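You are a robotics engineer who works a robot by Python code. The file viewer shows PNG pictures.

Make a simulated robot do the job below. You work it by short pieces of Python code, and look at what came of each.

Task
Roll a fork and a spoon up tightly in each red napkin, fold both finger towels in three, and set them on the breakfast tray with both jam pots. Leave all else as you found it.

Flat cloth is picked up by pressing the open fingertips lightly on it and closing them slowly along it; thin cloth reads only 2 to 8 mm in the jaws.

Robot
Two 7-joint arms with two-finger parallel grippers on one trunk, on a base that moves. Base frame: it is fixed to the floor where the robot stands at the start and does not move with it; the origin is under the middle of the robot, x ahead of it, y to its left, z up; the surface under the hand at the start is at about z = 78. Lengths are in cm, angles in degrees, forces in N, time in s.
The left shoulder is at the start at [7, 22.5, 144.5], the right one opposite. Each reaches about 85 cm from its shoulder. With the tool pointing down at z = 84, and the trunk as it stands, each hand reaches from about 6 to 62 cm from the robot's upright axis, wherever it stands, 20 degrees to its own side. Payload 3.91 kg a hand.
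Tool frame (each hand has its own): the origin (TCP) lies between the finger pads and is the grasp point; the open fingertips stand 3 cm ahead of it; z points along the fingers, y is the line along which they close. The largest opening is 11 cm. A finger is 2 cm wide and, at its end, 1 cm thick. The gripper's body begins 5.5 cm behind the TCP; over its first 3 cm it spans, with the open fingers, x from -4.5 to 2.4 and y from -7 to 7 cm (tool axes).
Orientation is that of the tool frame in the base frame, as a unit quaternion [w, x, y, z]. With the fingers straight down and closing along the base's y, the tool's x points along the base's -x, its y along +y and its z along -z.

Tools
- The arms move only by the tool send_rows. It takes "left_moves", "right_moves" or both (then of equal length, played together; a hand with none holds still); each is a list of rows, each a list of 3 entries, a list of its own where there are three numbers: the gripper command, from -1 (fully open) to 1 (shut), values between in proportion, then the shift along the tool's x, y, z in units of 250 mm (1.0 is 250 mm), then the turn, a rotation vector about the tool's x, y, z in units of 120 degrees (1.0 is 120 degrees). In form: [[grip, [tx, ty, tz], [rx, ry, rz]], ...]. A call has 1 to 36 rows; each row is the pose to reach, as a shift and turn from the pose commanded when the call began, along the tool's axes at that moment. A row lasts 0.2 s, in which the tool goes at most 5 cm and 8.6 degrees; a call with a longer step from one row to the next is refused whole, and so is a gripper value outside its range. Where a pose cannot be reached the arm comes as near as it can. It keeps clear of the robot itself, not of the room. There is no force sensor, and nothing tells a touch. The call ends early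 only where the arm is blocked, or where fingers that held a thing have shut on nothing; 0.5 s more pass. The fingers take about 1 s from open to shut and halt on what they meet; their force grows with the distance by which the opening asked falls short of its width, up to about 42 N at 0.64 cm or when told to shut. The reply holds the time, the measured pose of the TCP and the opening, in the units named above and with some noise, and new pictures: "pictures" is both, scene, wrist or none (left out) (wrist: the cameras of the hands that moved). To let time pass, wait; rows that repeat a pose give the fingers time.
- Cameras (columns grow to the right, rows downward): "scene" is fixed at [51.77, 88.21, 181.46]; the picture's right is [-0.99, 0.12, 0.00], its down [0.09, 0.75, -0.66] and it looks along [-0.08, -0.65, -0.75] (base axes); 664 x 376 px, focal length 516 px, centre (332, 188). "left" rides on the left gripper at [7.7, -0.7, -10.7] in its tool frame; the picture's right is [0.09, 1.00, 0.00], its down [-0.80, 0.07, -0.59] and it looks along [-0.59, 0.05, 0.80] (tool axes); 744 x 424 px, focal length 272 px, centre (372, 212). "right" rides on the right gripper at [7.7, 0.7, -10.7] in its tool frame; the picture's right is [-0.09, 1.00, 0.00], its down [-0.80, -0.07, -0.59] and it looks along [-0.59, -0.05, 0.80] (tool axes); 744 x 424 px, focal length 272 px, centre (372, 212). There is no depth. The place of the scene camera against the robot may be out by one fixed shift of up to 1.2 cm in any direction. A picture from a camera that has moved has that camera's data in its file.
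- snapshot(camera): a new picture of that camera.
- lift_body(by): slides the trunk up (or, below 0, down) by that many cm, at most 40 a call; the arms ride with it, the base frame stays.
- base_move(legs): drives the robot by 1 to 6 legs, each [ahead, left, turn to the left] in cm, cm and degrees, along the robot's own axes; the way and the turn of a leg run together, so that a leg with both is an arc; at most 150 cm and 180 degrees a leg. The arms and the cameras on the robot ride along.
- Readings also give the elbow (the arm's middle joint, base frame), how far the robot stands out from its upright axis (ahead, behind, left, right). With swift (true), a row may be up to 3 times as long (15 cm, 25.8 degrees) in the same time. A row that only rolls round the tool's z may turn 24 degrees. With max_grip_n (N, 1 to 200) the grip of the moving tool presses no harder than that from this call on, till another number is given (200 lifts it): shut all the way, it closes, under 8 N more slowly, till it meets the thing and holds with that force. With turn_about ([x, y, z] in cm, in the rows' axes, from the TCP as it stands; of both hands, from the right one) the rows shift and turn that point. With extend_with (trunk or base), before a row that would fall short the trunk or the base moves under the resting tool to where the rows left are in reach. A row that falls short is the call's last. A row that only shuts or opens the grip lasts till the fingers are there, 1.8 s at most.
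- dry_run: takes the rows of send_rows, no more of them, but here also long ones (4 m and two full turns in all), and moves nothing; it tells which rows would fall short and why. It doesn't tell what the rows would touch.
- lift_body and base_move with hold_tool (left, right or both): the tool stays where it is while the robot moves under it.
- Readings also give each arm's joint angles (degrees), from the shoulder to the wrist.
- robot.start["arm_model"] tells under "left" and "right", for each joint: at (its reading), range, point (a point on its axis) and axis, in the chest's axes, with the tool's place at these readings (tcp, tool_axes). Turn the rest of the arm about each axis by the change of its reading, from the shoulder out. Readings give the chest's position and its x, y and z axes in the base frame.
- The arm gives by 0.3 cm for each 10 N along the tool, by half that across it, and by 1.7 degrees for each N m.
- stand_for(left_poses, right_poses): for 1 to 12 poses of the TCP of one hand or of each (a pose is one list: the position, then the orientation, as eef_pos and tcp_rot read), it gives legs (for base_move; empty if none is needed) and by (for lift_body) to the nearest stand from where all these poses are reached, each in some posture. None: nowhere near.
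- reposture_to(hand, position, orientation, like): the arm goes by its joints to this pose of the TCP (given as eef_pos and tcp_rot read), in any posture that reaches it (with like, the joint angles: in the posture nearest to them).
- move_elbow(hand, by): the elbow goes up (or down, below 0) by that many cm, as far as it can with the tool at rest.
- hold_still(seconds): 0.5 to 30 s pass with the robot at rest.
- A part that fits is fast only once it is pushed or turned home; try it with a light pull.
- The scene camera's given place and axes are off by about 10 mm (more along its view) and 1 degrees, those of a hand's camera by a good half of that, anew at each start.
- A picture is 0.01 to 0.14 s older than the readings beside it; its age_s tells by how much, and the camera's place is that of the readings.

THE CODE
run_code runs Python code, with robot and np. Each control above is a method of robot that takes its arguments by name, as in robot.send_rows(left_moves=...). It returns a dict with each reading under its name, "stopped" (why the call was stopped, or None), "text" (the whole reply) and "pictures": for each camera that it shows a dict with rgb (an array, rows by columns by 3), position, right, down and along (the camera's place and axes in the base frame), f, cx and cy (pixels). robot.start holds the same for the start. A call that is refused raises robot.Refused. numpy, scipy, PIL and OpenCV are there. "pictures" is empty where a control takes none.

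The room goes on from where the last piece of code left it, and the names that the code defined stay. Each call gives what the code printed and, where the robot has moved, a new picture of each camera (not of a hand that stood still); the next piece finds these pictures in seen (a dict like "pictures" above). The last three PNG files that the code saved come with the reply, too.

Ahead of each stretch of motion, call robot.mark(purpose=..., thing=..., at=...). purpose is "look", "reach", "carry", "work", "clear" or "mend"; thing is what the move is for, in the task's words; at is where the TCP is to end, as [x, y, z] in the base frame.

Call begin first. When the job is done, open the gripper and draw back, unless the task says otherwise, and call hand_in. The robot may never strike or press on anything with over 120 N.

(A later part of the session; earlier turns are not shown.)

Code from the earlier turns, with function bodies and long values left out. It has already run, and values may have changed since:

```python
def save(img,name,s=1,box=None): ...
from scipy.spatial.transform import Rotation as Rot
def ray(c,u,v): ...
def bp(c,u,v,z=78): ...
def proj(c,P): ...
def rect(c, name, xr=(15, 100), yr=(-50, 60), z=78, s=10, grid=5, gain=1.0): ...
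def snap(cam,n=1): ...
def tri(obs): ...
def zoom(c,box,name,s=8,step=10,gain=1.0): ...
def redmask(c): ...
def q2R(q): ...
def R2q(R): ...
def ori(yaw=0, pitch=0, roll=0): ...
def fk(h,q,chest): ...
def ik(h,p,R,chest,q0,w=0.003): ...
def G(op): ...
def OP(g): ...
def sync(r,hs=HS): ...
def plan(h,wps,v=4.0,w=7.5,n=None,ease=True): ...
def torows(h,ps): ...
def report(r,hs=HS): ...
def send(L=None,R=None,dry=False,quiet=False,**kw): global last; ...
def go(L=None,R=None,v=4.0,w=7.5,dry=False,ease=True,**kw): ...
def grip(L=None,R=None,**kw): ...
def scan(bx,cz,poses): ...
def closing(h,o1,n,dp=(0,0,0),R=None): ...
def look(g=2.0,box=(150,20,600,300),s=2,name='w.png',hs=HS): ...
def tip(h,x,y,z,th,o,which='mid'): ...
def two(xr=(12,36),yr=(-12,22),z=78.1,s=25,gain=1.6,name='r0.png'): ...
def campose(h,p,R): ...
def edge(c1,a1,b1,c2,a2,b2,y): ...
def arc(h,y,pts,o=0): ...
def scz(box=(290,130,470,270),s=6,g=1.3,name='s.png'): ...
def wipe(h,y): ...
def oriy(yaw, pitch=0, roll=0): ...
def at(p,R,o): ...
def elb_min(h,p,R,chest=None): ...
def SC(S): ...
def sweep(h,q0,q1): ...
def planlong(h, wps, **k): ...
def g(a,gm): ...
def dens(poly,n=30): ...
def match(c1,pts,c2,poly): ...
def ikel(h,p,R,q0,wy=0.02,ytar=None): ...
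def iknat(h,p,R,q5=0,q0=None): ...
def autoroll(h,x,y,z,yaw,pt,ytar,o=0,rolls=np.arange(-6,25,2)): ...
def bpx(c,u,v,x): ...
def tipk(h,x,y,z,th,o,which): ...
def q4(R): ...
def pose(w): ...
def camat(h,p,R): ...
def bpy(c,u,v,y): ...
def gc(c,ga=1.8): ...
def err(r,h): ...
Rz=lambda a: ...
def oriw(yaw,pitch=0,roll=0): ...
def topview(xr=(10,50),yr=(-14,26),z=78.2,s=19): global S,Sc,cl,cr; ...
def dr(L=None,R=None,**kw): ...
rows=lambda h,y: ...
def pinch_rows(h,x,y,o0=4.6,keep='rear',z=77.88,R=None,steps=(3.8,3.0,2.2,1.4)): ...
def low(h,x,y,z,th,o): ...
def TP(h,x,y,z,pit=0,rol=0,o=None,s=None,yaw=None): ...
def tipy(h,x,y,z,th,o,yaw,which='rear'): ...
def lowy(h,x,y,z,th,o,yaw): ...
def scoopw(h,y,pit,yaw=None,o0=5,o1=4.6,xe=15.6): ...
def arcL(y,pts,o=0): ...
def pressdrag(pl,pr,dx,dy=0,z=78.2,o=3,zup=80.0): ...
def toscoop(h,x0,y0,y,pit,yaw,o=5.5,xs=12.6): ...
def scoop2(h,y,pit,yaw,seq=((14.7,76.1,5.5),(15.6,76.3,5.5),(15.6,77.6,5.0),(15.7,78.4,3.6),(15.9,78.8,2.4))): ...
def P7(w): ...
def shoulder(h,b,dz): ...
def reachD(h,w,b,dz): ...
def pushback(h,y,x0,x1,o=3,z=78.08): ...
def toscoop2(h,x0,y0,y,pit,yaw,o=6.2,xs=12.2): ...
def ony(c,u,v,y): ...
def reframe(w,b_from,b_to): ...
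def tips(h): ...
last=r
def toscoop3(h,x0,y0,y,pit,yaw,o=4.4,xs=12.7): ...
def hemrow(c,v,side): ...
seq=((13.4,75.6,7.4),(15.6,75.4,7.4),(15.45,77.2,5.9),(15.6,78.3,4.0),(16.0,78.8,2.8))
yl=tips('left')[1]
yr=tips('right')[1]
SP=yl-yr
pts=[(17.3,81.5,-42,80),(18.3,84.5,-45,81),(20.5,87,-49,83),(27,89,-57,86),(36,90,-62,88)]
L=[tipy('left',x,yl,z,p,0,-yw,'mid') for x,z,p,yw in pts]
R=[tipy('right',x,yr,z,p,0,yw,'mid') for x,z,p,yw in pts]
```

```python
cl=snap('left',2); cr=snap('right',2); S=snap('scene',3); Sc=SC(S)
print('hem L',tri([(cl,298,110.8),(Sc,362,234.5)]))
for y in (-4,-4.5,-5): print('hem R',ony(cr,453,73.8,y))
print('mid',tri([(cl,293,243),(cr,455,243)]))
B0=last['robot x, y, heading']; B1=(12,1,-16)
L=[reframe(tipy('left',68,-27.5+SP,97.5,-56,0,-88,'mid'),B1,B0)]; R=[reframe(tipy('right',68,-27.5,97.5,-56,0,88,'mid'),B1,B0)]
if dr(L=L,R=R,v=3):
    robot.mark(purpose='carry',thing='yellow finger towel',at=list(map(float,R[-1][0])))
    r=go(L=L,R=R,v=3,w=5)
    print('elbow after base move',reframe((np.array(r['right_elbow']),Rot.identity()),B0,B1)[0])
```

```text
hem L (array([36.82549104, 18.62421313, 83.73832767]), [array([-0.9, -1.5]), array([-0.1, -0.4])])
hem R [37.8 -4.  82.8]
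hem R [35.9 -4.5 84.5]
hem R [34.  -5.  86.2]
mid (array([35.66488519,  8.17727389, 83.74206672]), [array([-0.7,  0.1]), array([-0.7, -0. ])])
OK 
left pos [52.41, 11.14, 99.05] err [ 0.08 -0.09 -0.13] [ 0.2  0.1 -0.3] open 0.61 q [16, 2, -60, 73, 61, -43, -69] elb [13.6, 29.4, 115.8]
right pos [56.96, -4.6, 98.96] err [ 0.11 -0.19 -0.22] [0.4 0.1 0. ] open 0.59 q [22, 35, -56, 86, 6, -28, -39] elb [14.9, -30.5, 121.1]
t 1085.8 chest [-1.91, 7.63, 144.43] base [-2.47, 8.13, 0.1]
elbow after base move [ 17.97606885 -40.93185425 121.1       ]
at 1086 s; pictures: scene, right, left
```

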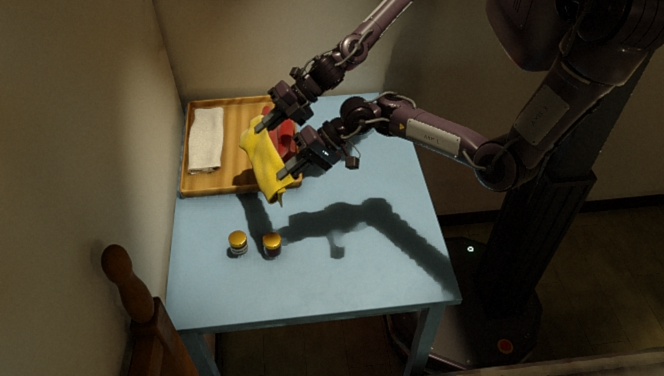

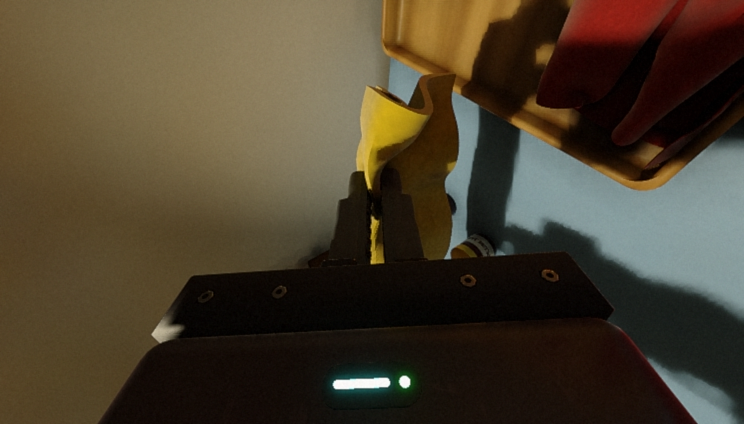

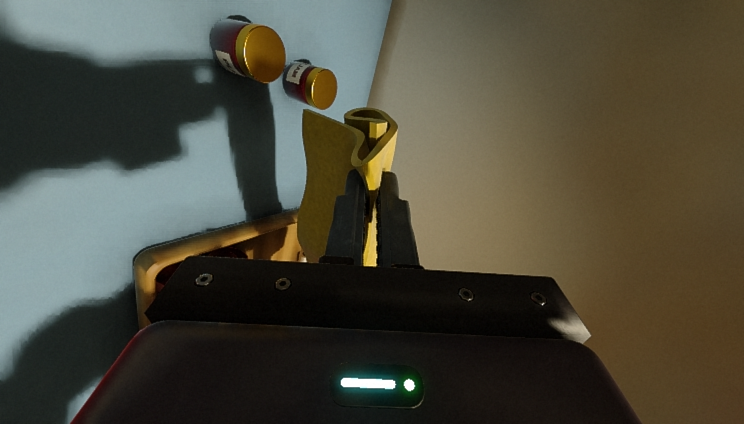

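```python
robot.mark(purpose='carry',thing='yellow finger towel',at=[65.5,-27.5,89])
r=robot.move_elbow(hand='right',by=-6.0); last=r
e=reframe((np.array(r['right_elbow']),Rot.identity()),B0,B1)[0]; print('elbow after base move',e)
if e[1]>-33:
    r=robot.base_move(legs=[[4.17,-6.3,0],[10.27,0.6,-16.1]]); last=r; sync(r)
    print(r['stopped'],r['robot x, y, heading'],r['right_elbow'],tips('left'),tips('right'))
    if not r['stopped']:
        r=robot.lift_body(by=-10); last=r; sync(r); print(r['stopped'],r['right_elbow'],tips('left'),tips('right'))
look(1.5,box=(200,0,700,320),s=1.8)
topview((54,84),(-42,2),78.9,16)
```

```text
elbow after base move [ 14.07333096 -31.37472932 115.7       ]
None [11.66, 0.84, -16.1] [14.2, -31.4, 115.7] [ 68.08 -11.25  97.37] [ 68.09 -27.56  97.3 ]
None [14.2, -31.4, 105.71] [ 68.05 -11.21  87.43] [ 68.02 -27.53  87.35]
at 1092 s; pictures: scene, right, left, w.png, r.png, s.png
```

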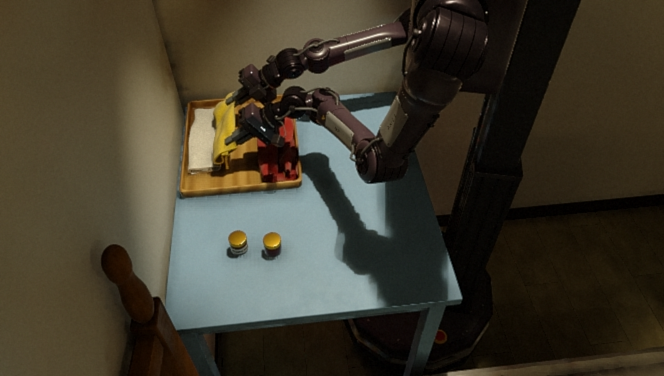

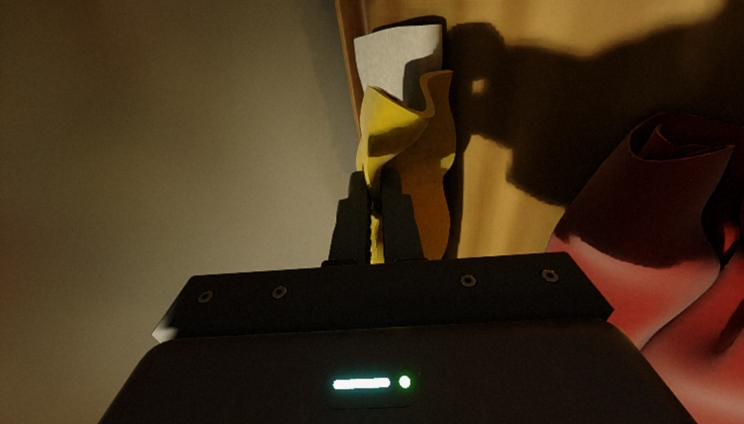

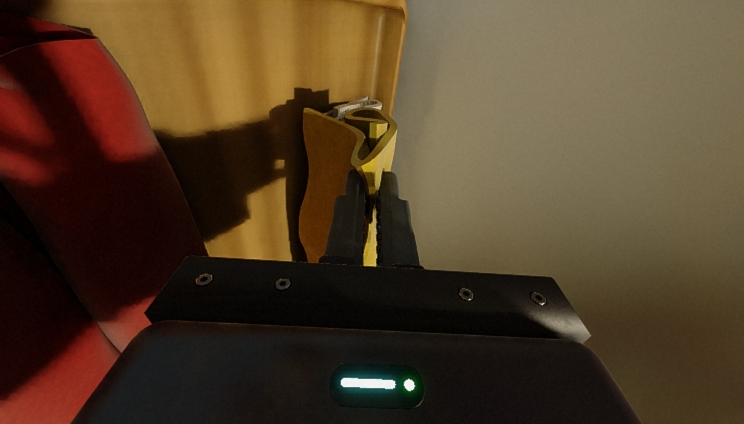

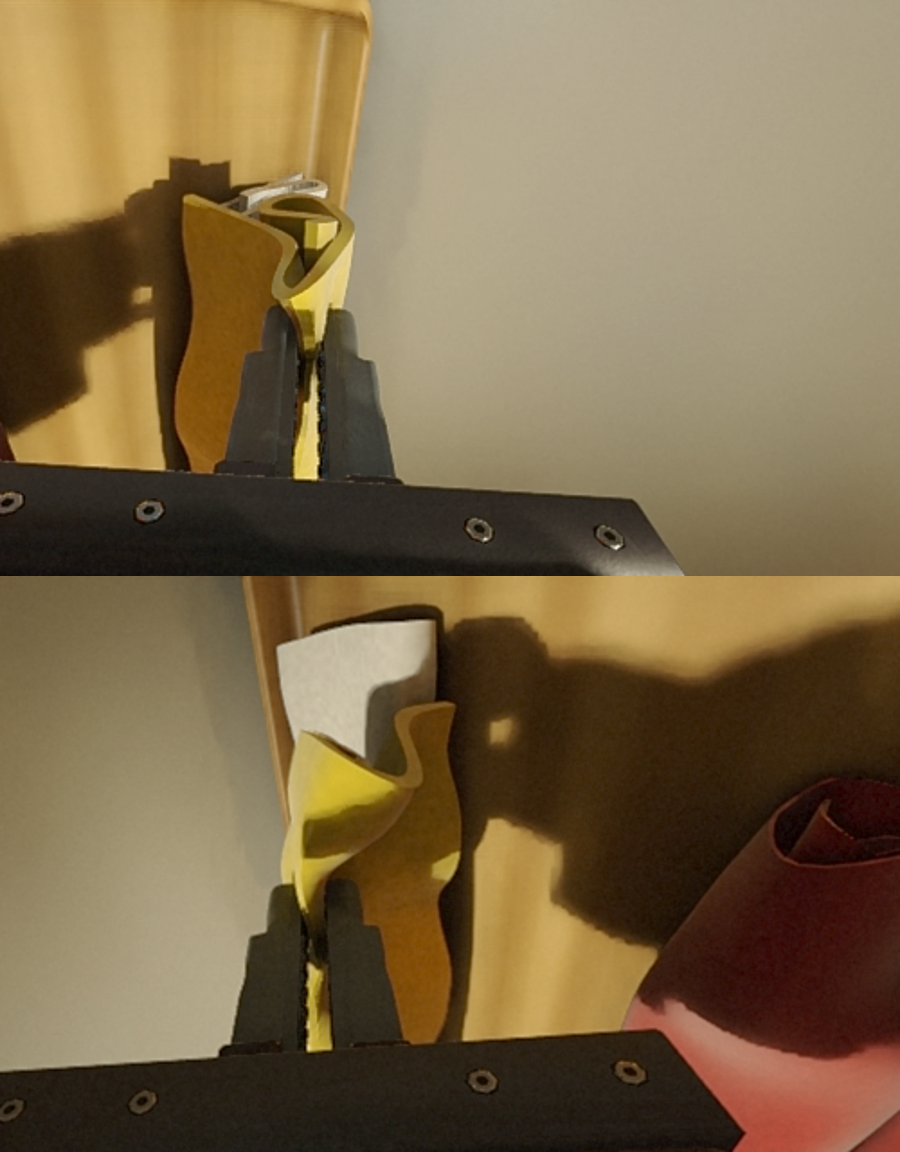

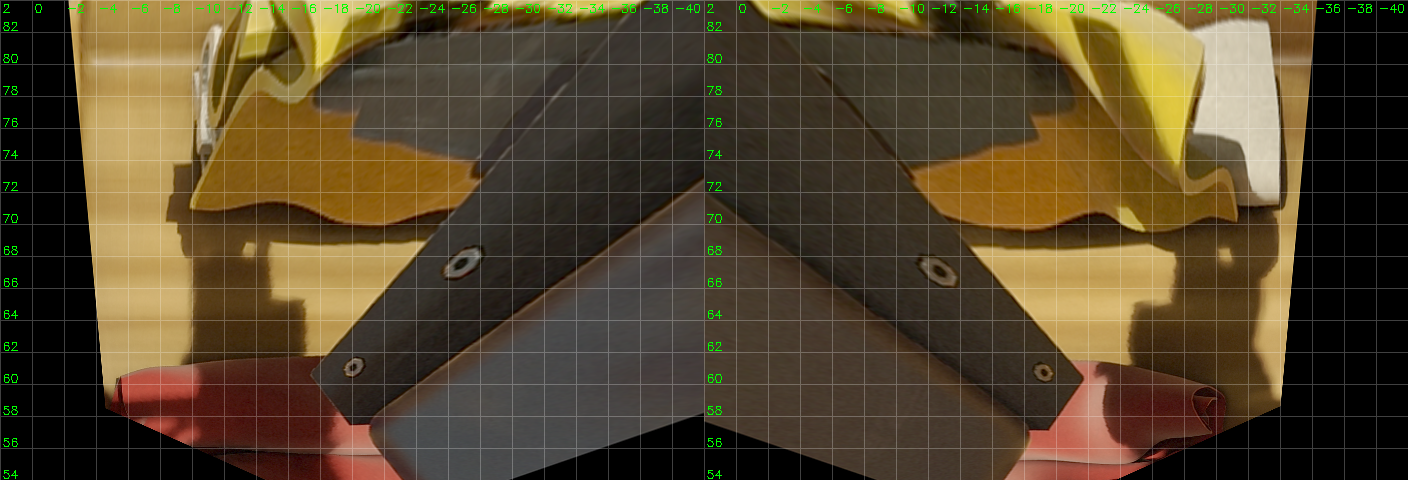

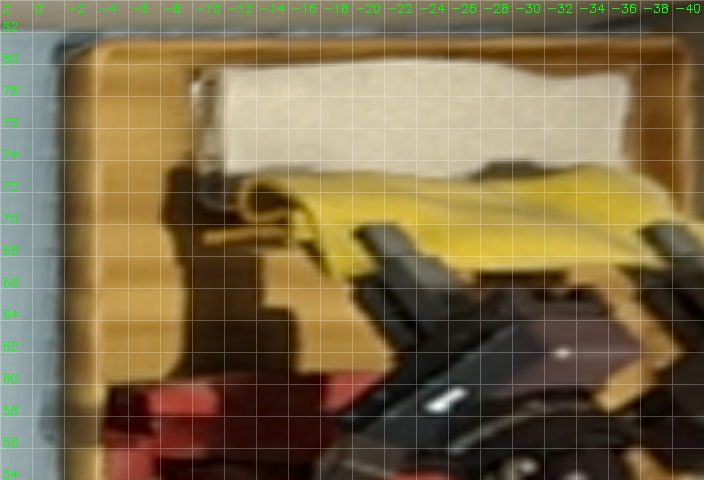

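```python
yR=-29.0; yL=yR+SP
pts=[(69.4,86.0,-56),(69.6,85.0,-55),(68.3,84.6,-51),(66.6,83.4,-45),(65.2,81.8,-39),(64.4,80.45,-34)]
L=[tipy('left',x,yL,z,p,0,-88,'mid') for x,z,p in pts]; R=[tipy('right',x,yR,z,p,0,88,'mid') for x,z,p in pts]
if dr(L=L,R=R,v=1.2):
    robot.mark(purpose='carry',thing='yellow finger towel',at=list(map(float,R[-1][0])))
    r=go(L=L,R=R,v=1.2,w=4)
look(1.5,box=(210,30,550,280),s=2.2)
topview((54,84),(-42,2),79.3,16)
```

```text
OK 
left pos [62.67, -12.77, 82.88] err [-0.05 -0.05 -0.06] [-0.2  0.1 -0.2] open 0.59 q [14, -4, -48, 68, 45, -56, -66] elb [31.8, 14.4, 105.9]
right pos [62.7, -28.99, 82.97] err [-0.02  0.01  0.03] [ 0.1 -0.1 -0. ] open 0.58 q [10, 15, -22, 79, -18, -46, -62] elb [16.8, -31.5, 106.1]
t 1095.6 chest [12.34, 0.45, 134.51] base [11.66, 0.85, -16.1]
at 1096 s; pictures: scene, right, left, w.png, r.png, s.png
```

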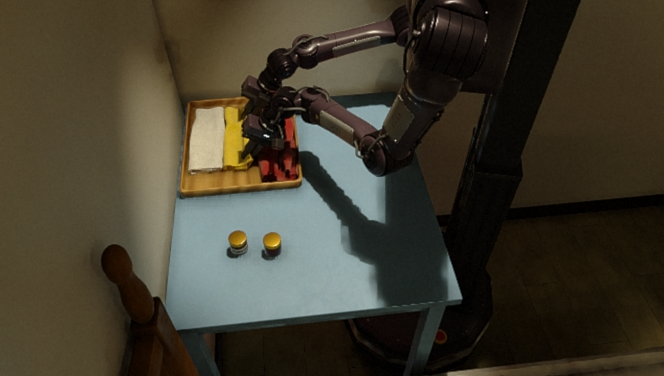

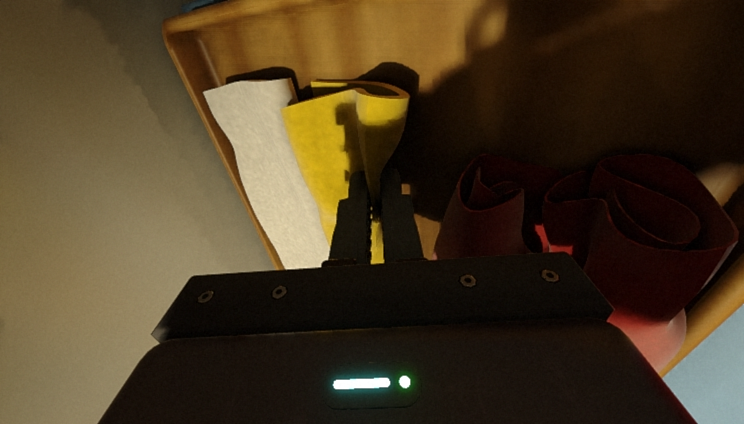

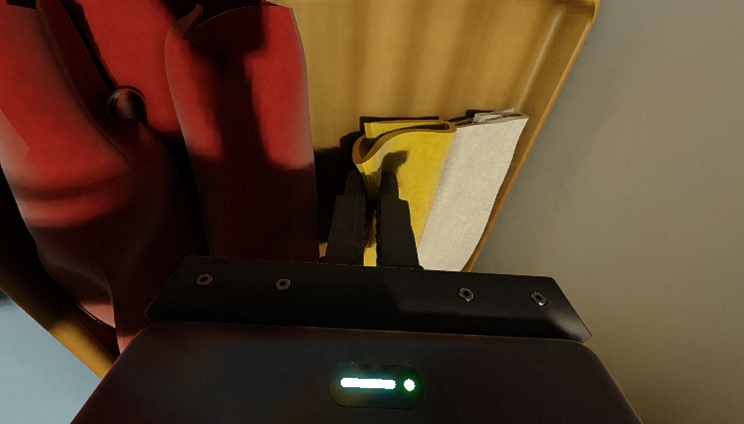

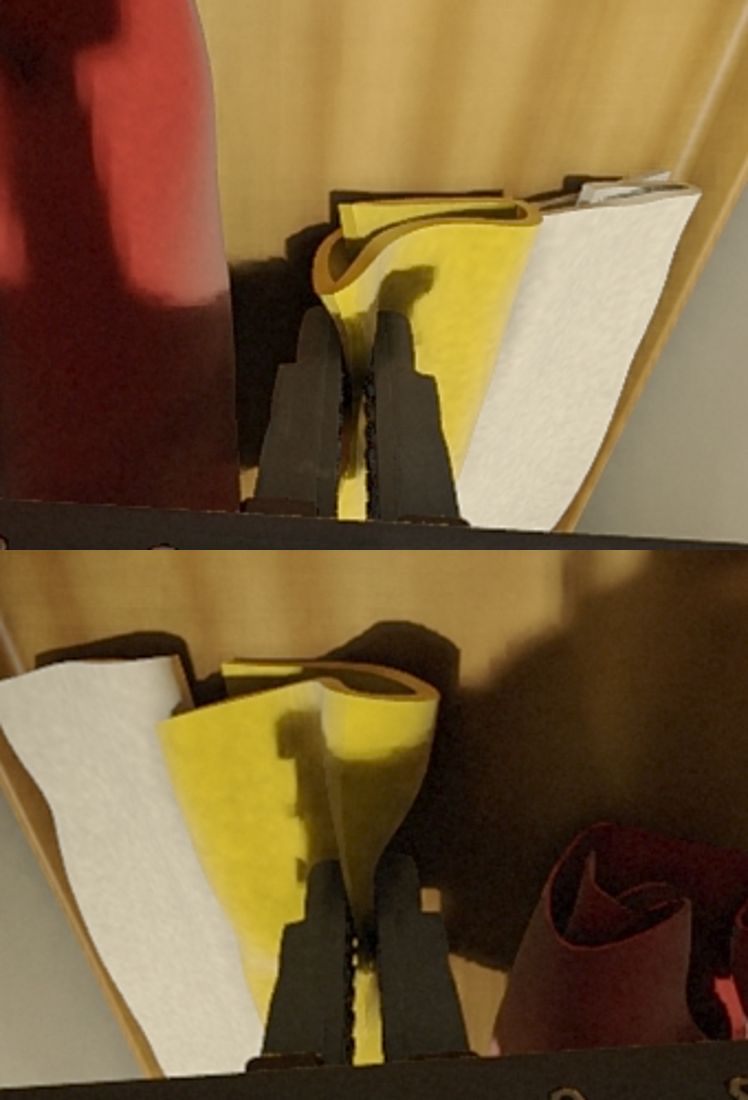

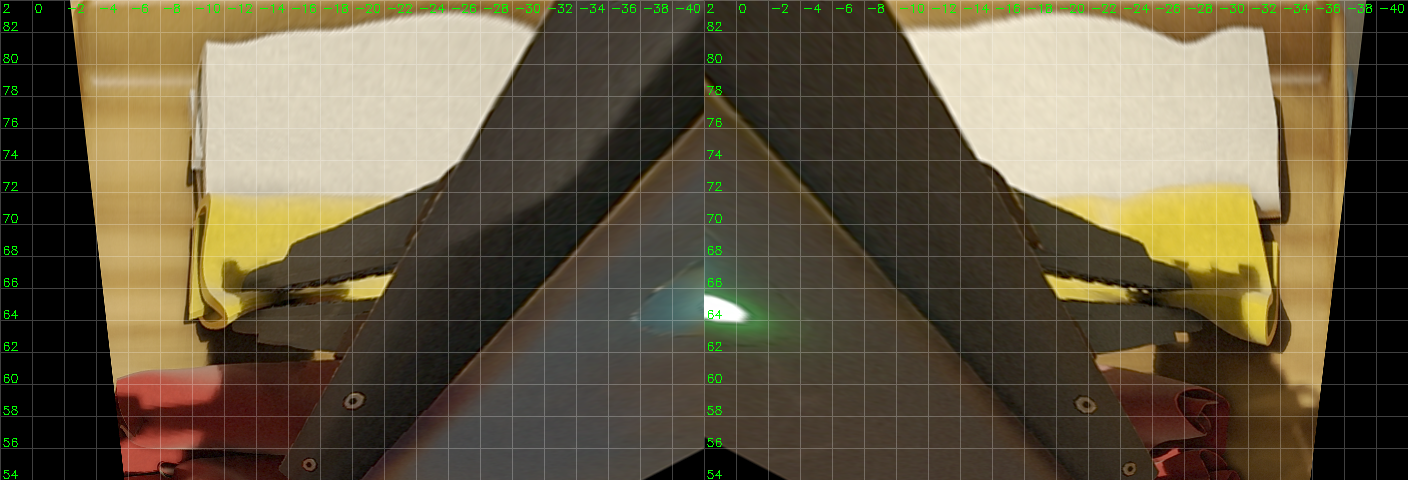

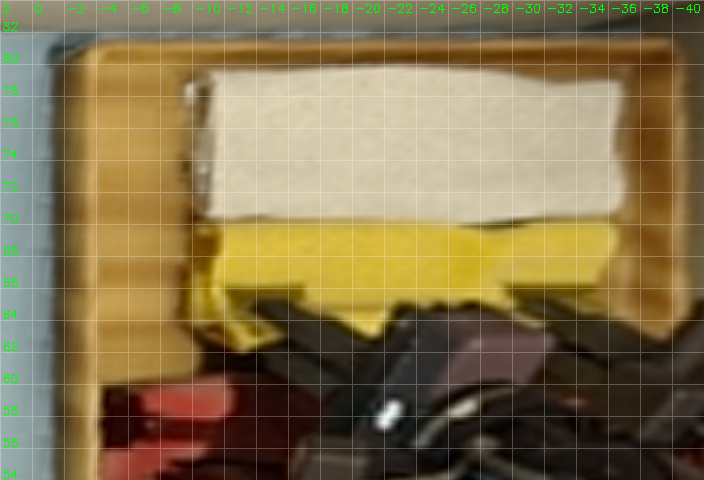

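```python
pts=[(64.1,80.3,-34,1.8),(64.0,80.3,-34,3.0),(62.9,81.0,-31,3.4),(61.6,82.5,-28,3.6),(61.0,85.5,-26,4.0),(62,88,-25,4.0)]
L=[tipy('left',x,yL,z,p,o,-88,'rear') for x,z,p,o in pts]; R=[tipy('right',x,yR,z,p,o,88,'rear') for x,z,p,o in pts]
if dr(L=L,R=R,v=1.2):
    robot.mark(purpose='clear',thing='yellow finger towel',at=list(map(float,R[-1][0])))
    r=go(L=L[:2],R=R[:2],v=0.5,quiet=True)
    r=go(L=[w+(0.9,) for w in L[2:4]]+L[4:],R=[w+(0.9,) for w in R[2:4]]+R[4:],v=2.0,w=5)
look(1.5,box=(200,0,600,280),s=2.0)
topview((48,84),(-42,2),79.8,16)
```

```text
OK 
left pos [62.57, -12.67, 91.49] err [ 0.03 -0.02 -0.07] [0.2 0.1 0.2] open 4.05 q [20, 0, -52, 81, 53, -81, -73] elb [35.6, 15.4, 106.9]
right pos [62.5, -29.01, 91.56] err [-0.04  0.06 -0.  ] [0.  0.2 0.1] open 4.07 q [12, 7, -8, 88, -37, -71, -57] elb [19.5, -28.3, 105.8]
t 1099.5 chest [12.4, 0.47, 134.51] base [11.66, 0.85, -16.1]
at 1099 s; pictures: scene, right, left, w.png, r.png, s.png
```

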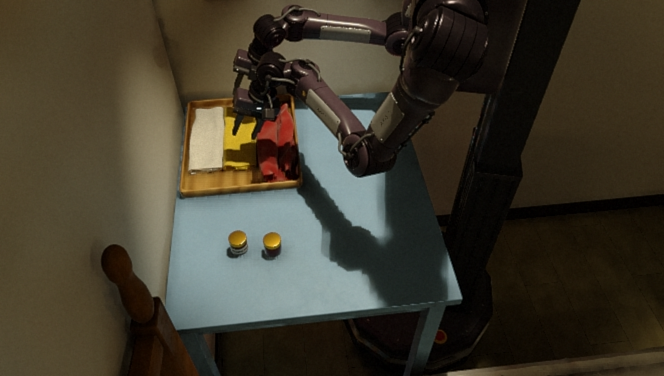

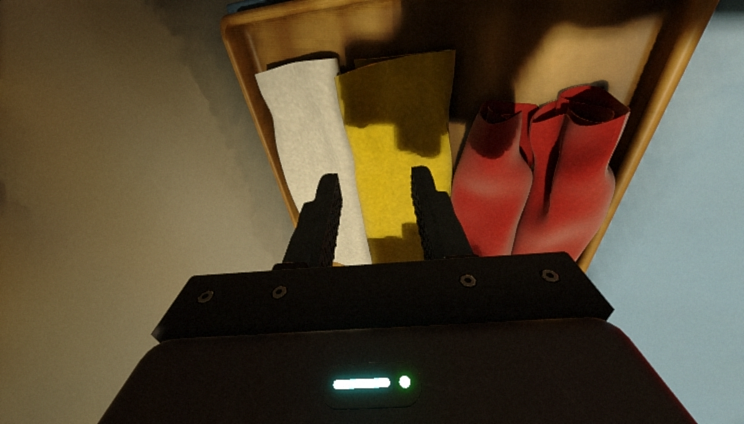

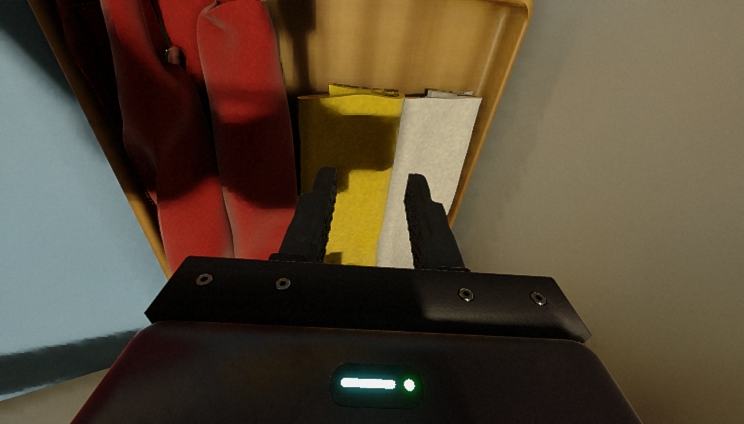

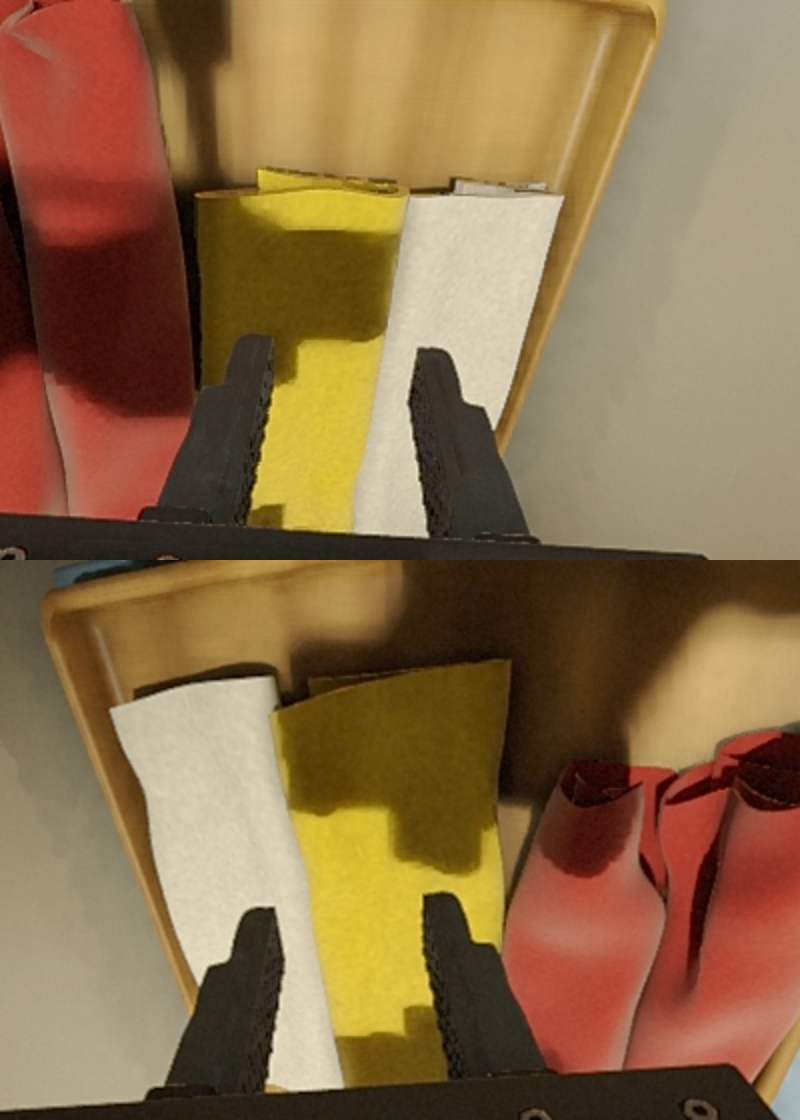

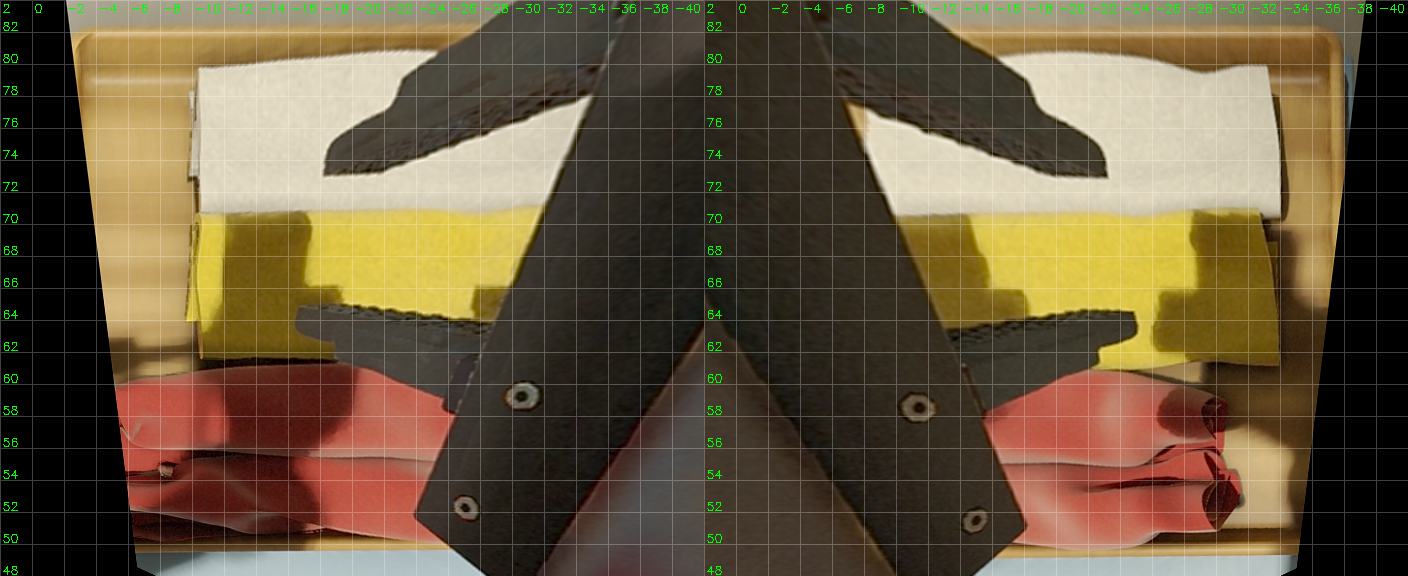

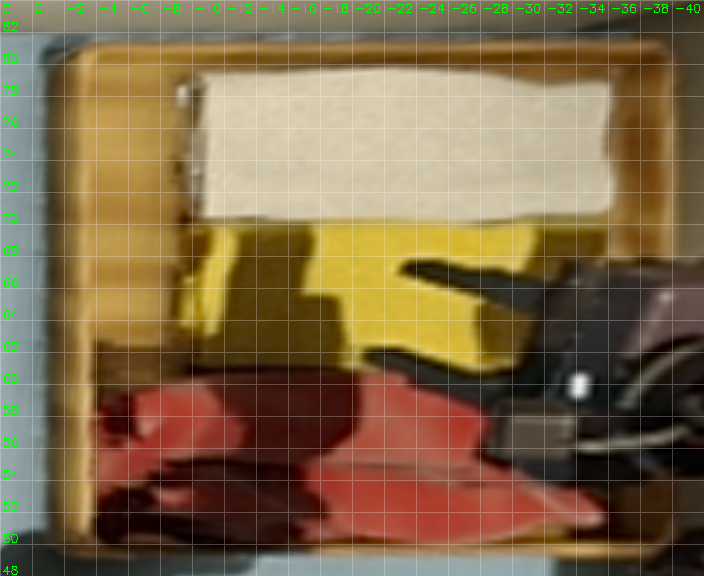

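```python
L=[TP('left',64.5,0,90,pit=-12,rol=-4,o=5.5),TP('left',66.2,15.8,86.5,pit=0,rol=-8,o=6.4)]
R=[TP('right',58,-26.5,93,pit=-25,yaw=86,o=6),TP('right',52,-23,96,pit=-25,yaw=84,o=8)]
print(dr(L=[TP('left',66.2,15.8,79.4,rol=-8),TP('left',70,5,85,rol=-8),TP('left',73.8,-6.2,84,rol=-8),TP('left',73.8,-6.2,80.2,rol=-8)]))
if dr(L=L,R=R,v=3):
    robot.mark(purpose='reach',thing='jam pot',at=list(map(float,L[-1][0])))
    r=go(L=L,R=R,v=3,w=6)
cl=snap('left',3); S=snap('scene',3); Sc=SC(S)
save(gc(cl,1.3)['rgb'],'w.png',3,(200,60,520,290)); save(gc(S,1.3)['rgb'],'s.png',8,(200,190,310,280))
```

```text
OK 
True
OK 
left pos [66.25, 16.21, 89.41] err [ 0.05 -0.01 -0.06] [-0.   0.2 -0.1] open 6.25 q [9, -1, 11, 91, 31, -100, -116] elb [31.0, 18.2, 105.1]
right pos [50.69, -22.95, 98.69] err [-0.04  0.05 -0.03] [-0.2  0.1  0.2] open 7.85 q [-9, -3, -4, 122, -46, -87, -52] elb [10.2, -20.4, 104.6]
t 1102.8 chest [12.34, 0.63, 134.49] base [11.66, 0.85, -16.1]
at 1103 s; pictures: scene, right, left, w.png, s.png
```

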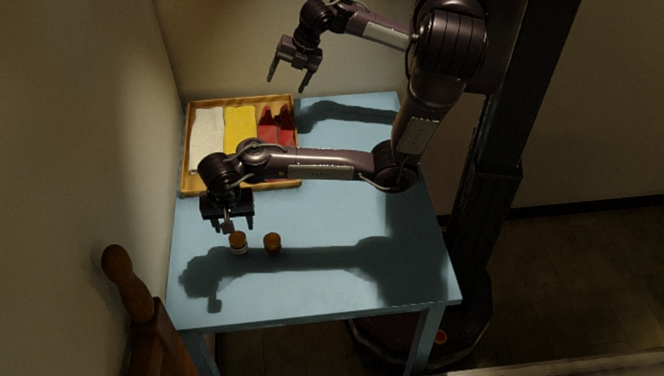

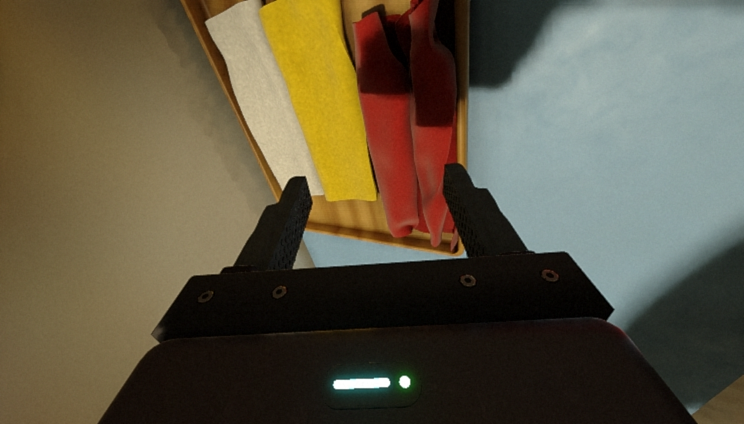

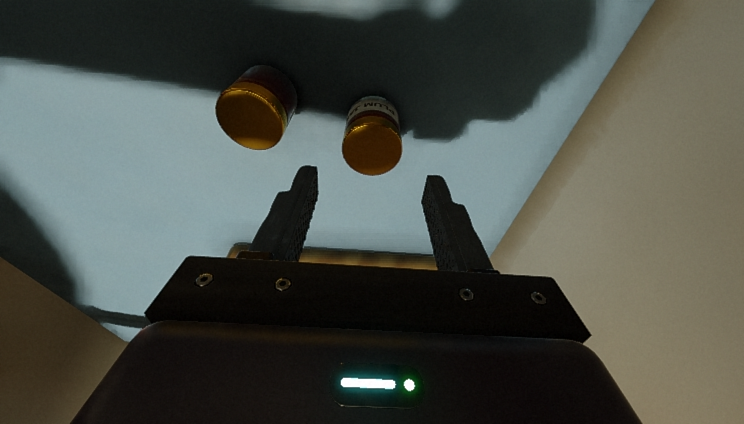

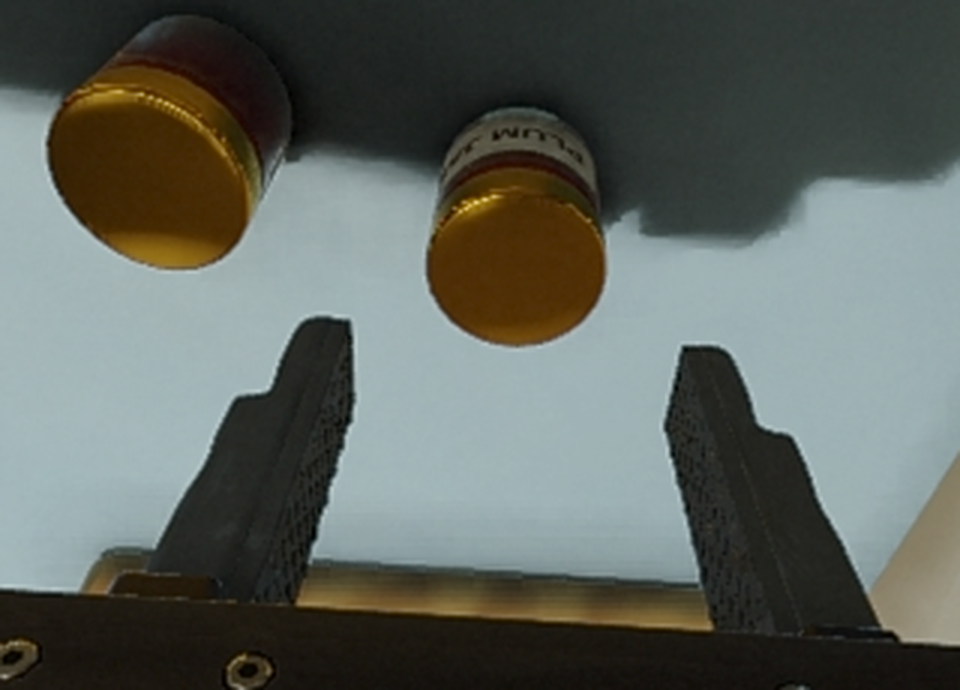

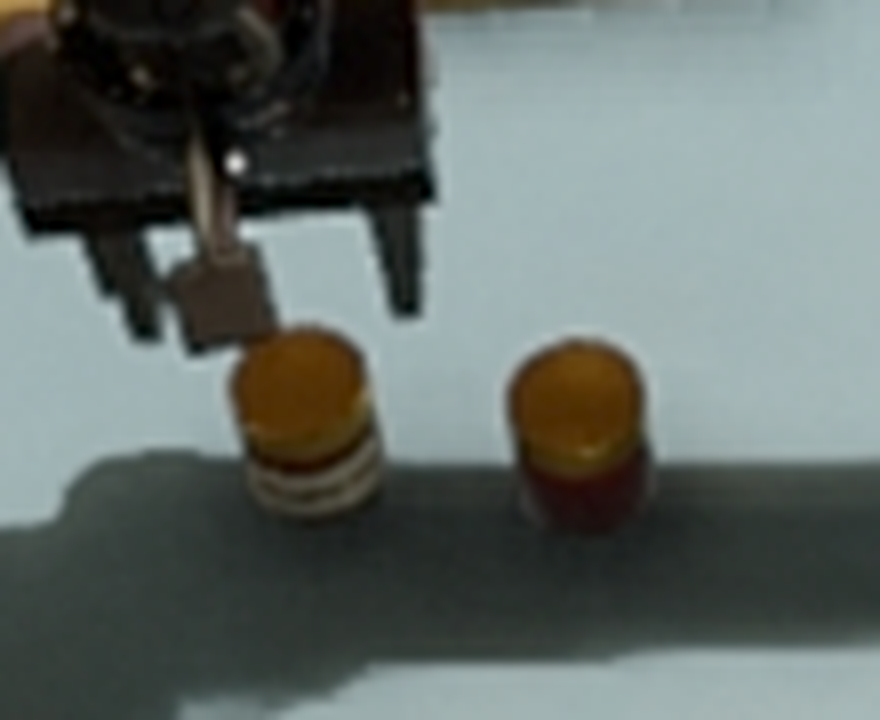

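```python
pf=tri([(cl,200+517/3,60+268/3),(Sc,200+300/8,190+383/8)]); pn=tri([(cl,200+150/3,60+177/3),(Sc,200+576/8,190+397/8)])
print(pf,pn)
for z in (82.4,82.8):
    print(z,'far',bp(cl,200+427/3,60+264/3,z),bp(cl,200+607/3,60+272/3,z),bp(cl,200+517/3,60+347/3,z),bp(cl,200+517/3,60+192/3,z))
print('base edge far',bp(cl,200+522/3,60+105/3,78.1),'near',bp(cl,200+190/3,60+14/3,78.1))
```

```text
(array([66.10242796, 14.56017355, 81.18522539]), [array([-1.4,  1.1]), array([-0.4,  0.4])]) (array([57.86242905, 16.46210303, 81.79375606]), [array([-0.4,  1.3]), array([-0.1,  0.4])])
82.4 far [64.08738326 15.31597959 82.4       ] [68.23097271 15.49865285 82.4       ] [66.34809287 13.16407247 82.4       ] [65.99590381 17.26040398 82.4       ]
82.8 far [64.12268379 15.56249284 82.8       ] [68.16557848 15.7407269  82.8       ] [66.32845513 13.46287994 82.8       ] [65.98482473 17.45966512 82.8       ]
base edge far [66.04128046 17.4374028  78.1       ] near [58.11899696 18.81855687 78.1       ]
at 1103 s; pictures: none, as the robot has not moved
```

```python
La=[TP('left',66.15,15.3,83.3,rol=-8,o=6.2),TP('left',66.15,15.1,79.4,rol=-8,o=6.2,s=1.6)]
if dr(L=La,v=2):
    robot.mark(purpose='reach',thing='jam pot',at=list(map(float,La[-1][0])))
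    r=go(L=La,v=2,quiet=True); print(err(r,'left'))
    r=grip(L=0,max_grip_n=15)
    if 3.6<r['left_opening']<4.8:
        Lb=[TP('left',66.3,14.7,82,rol=-8),TP('left',68,10,84.5,rol=-8),TP('left',72,-2,84.7,rol=-8),TP('left',73.7,-6.4,83.2,rol=-8)]
        if dr(L=Lb,v=2.5):
            robot.mark(purpose='carry',thing='jam pot',at=[73.7,-6.0,83.2])
            r=go(L=Lb,v=2.5)
cl=snap('left',3); S=snap('scene',3); Sc=SC(S)
save(gc(cl,1.5)['rgb'],'w.png',2.5,(150,0,600,290)); rect(gc(cl,1.4),'r.png',(58,84),(-16,4),78.9,30,1)
```

```text
OK 
[ 0.         -0.0975193  -0.05080421]
left pos [66.14, 15.51, 82.34] err [-0.01 -0.01 -0.03] [-0.1  0.3 -0.1] open 4.19 q [10, -7, 17, 80, 28, -87, -117] elb [30.9, 15.5, 105.5]
t 1106.7 chest [12.34, 0.63, 134.49] base [11.66, 0.85, -16.1]
OK 
left pos [73.74, -6.07, 86.12] err [ 0.04 -0.09 -0.05] [ 0.1 -0.  -0.1] open 4.19 q [33, -9, -1, 51, -2, -81, -66] elb [40.7, 10.9, 110.8]
t 1111.1 chest [12.41, 0.53, 134.5] base [11.66, 0.85, -16.1]
at 1111 s; pictures: scene, left, w.png, r.png
```

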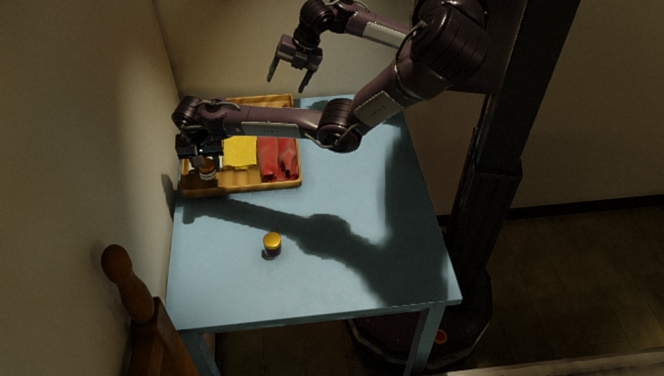

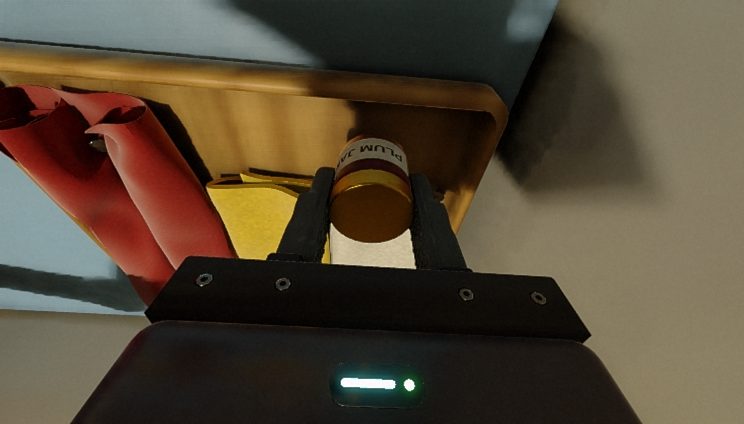

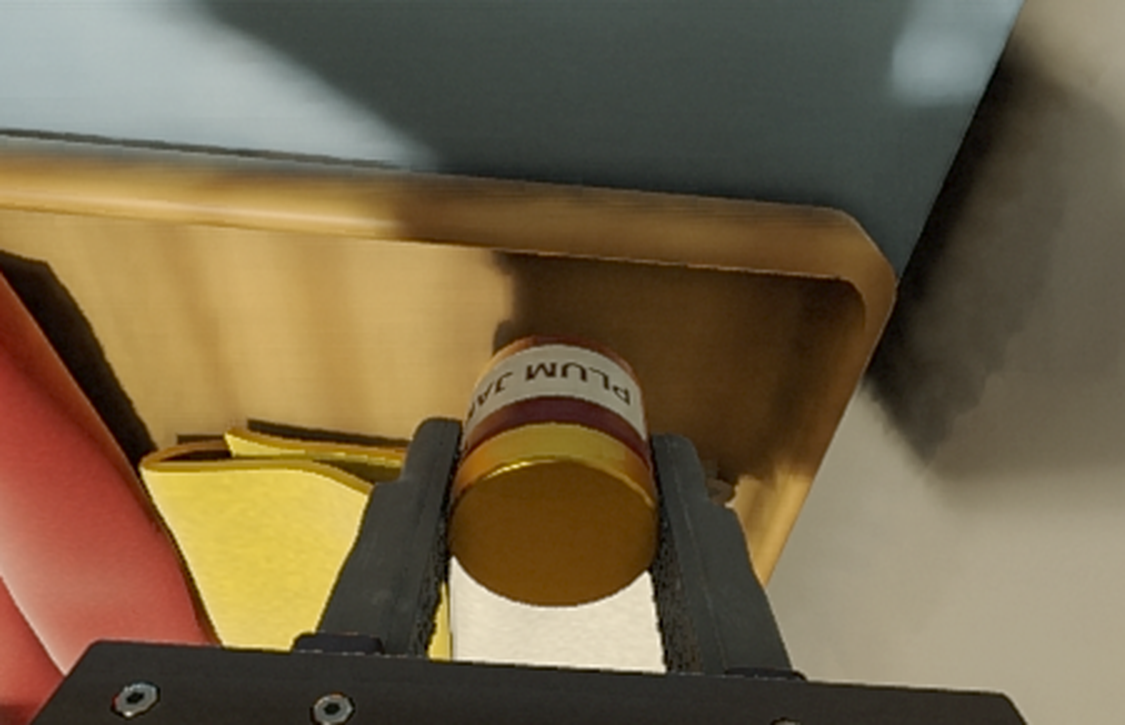

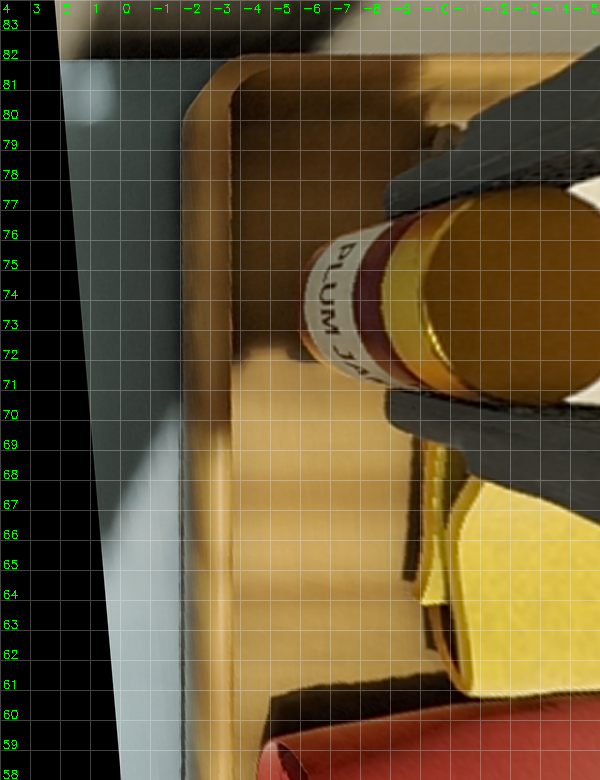

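```python
Lc=[TP('left',73.7,-6.35,81.0,rol=-8),TP('left',73.7,-6.35,80.2,rol=-8,s=0.6)]
robot.mark(purpose='carry',thing='jam pot',at=list(map(float,Lc[-1][0])))
r=go(L=Lc,v=1.3,quiet=True); print(err(r,'left'),r['stopped'])
if err(r,'left')[2]<0.5:
    robot.mark(purpose='clear',thing='jam pot',at=[73.7,-5.3,88])
    r=grip(L=6.4,quiet=True); print(r['left_opening'])
    Ld=[TP('left',73.7,-6.0,82.6,rol=-8,o=6.4,s=1.5),TP('left',73.2,-4.5,85.8,rol=-8,o=6.4),TP('left',64,8,86.8,rol=-8,o=6.6),TP('left',58.3,16.2,85.0,rol=-8,o=6.6)]
    if dr(L=Ld,v=3):
        robot.mark(purpose='reach',thing='jam pot',at=list(map(float,Ld[-1][0])))
        r=go(L=Ld,v=3)
cl=snap('left',3); S=snap('scene',3); Sc=SC(S)
save(gc(cl,1.3)['rgb'],'w.png',3,(200,60,520,290)); save(gc(S,1.3)['rgb'],'s.png',5,(160,80,330,280))
```

```text
[ 0.01        0.0024807  -0.02080421] None
6.41
OK 
left pos [58.35, 16.66, 87.95] err [ 0.05  0.04 -0.02] [-0.2 -0.2 -0.1] open 6.7 q [-6, -11, 19, 106, 3, -97, -97] elb [22.2, 16.1, 104.9]
t 1117.2 chest [12.27, 0.64, 134.47] base [11.66, 0.85, -16.1]
at 1117 s; pictures: scene, left, w.png, s.png
```

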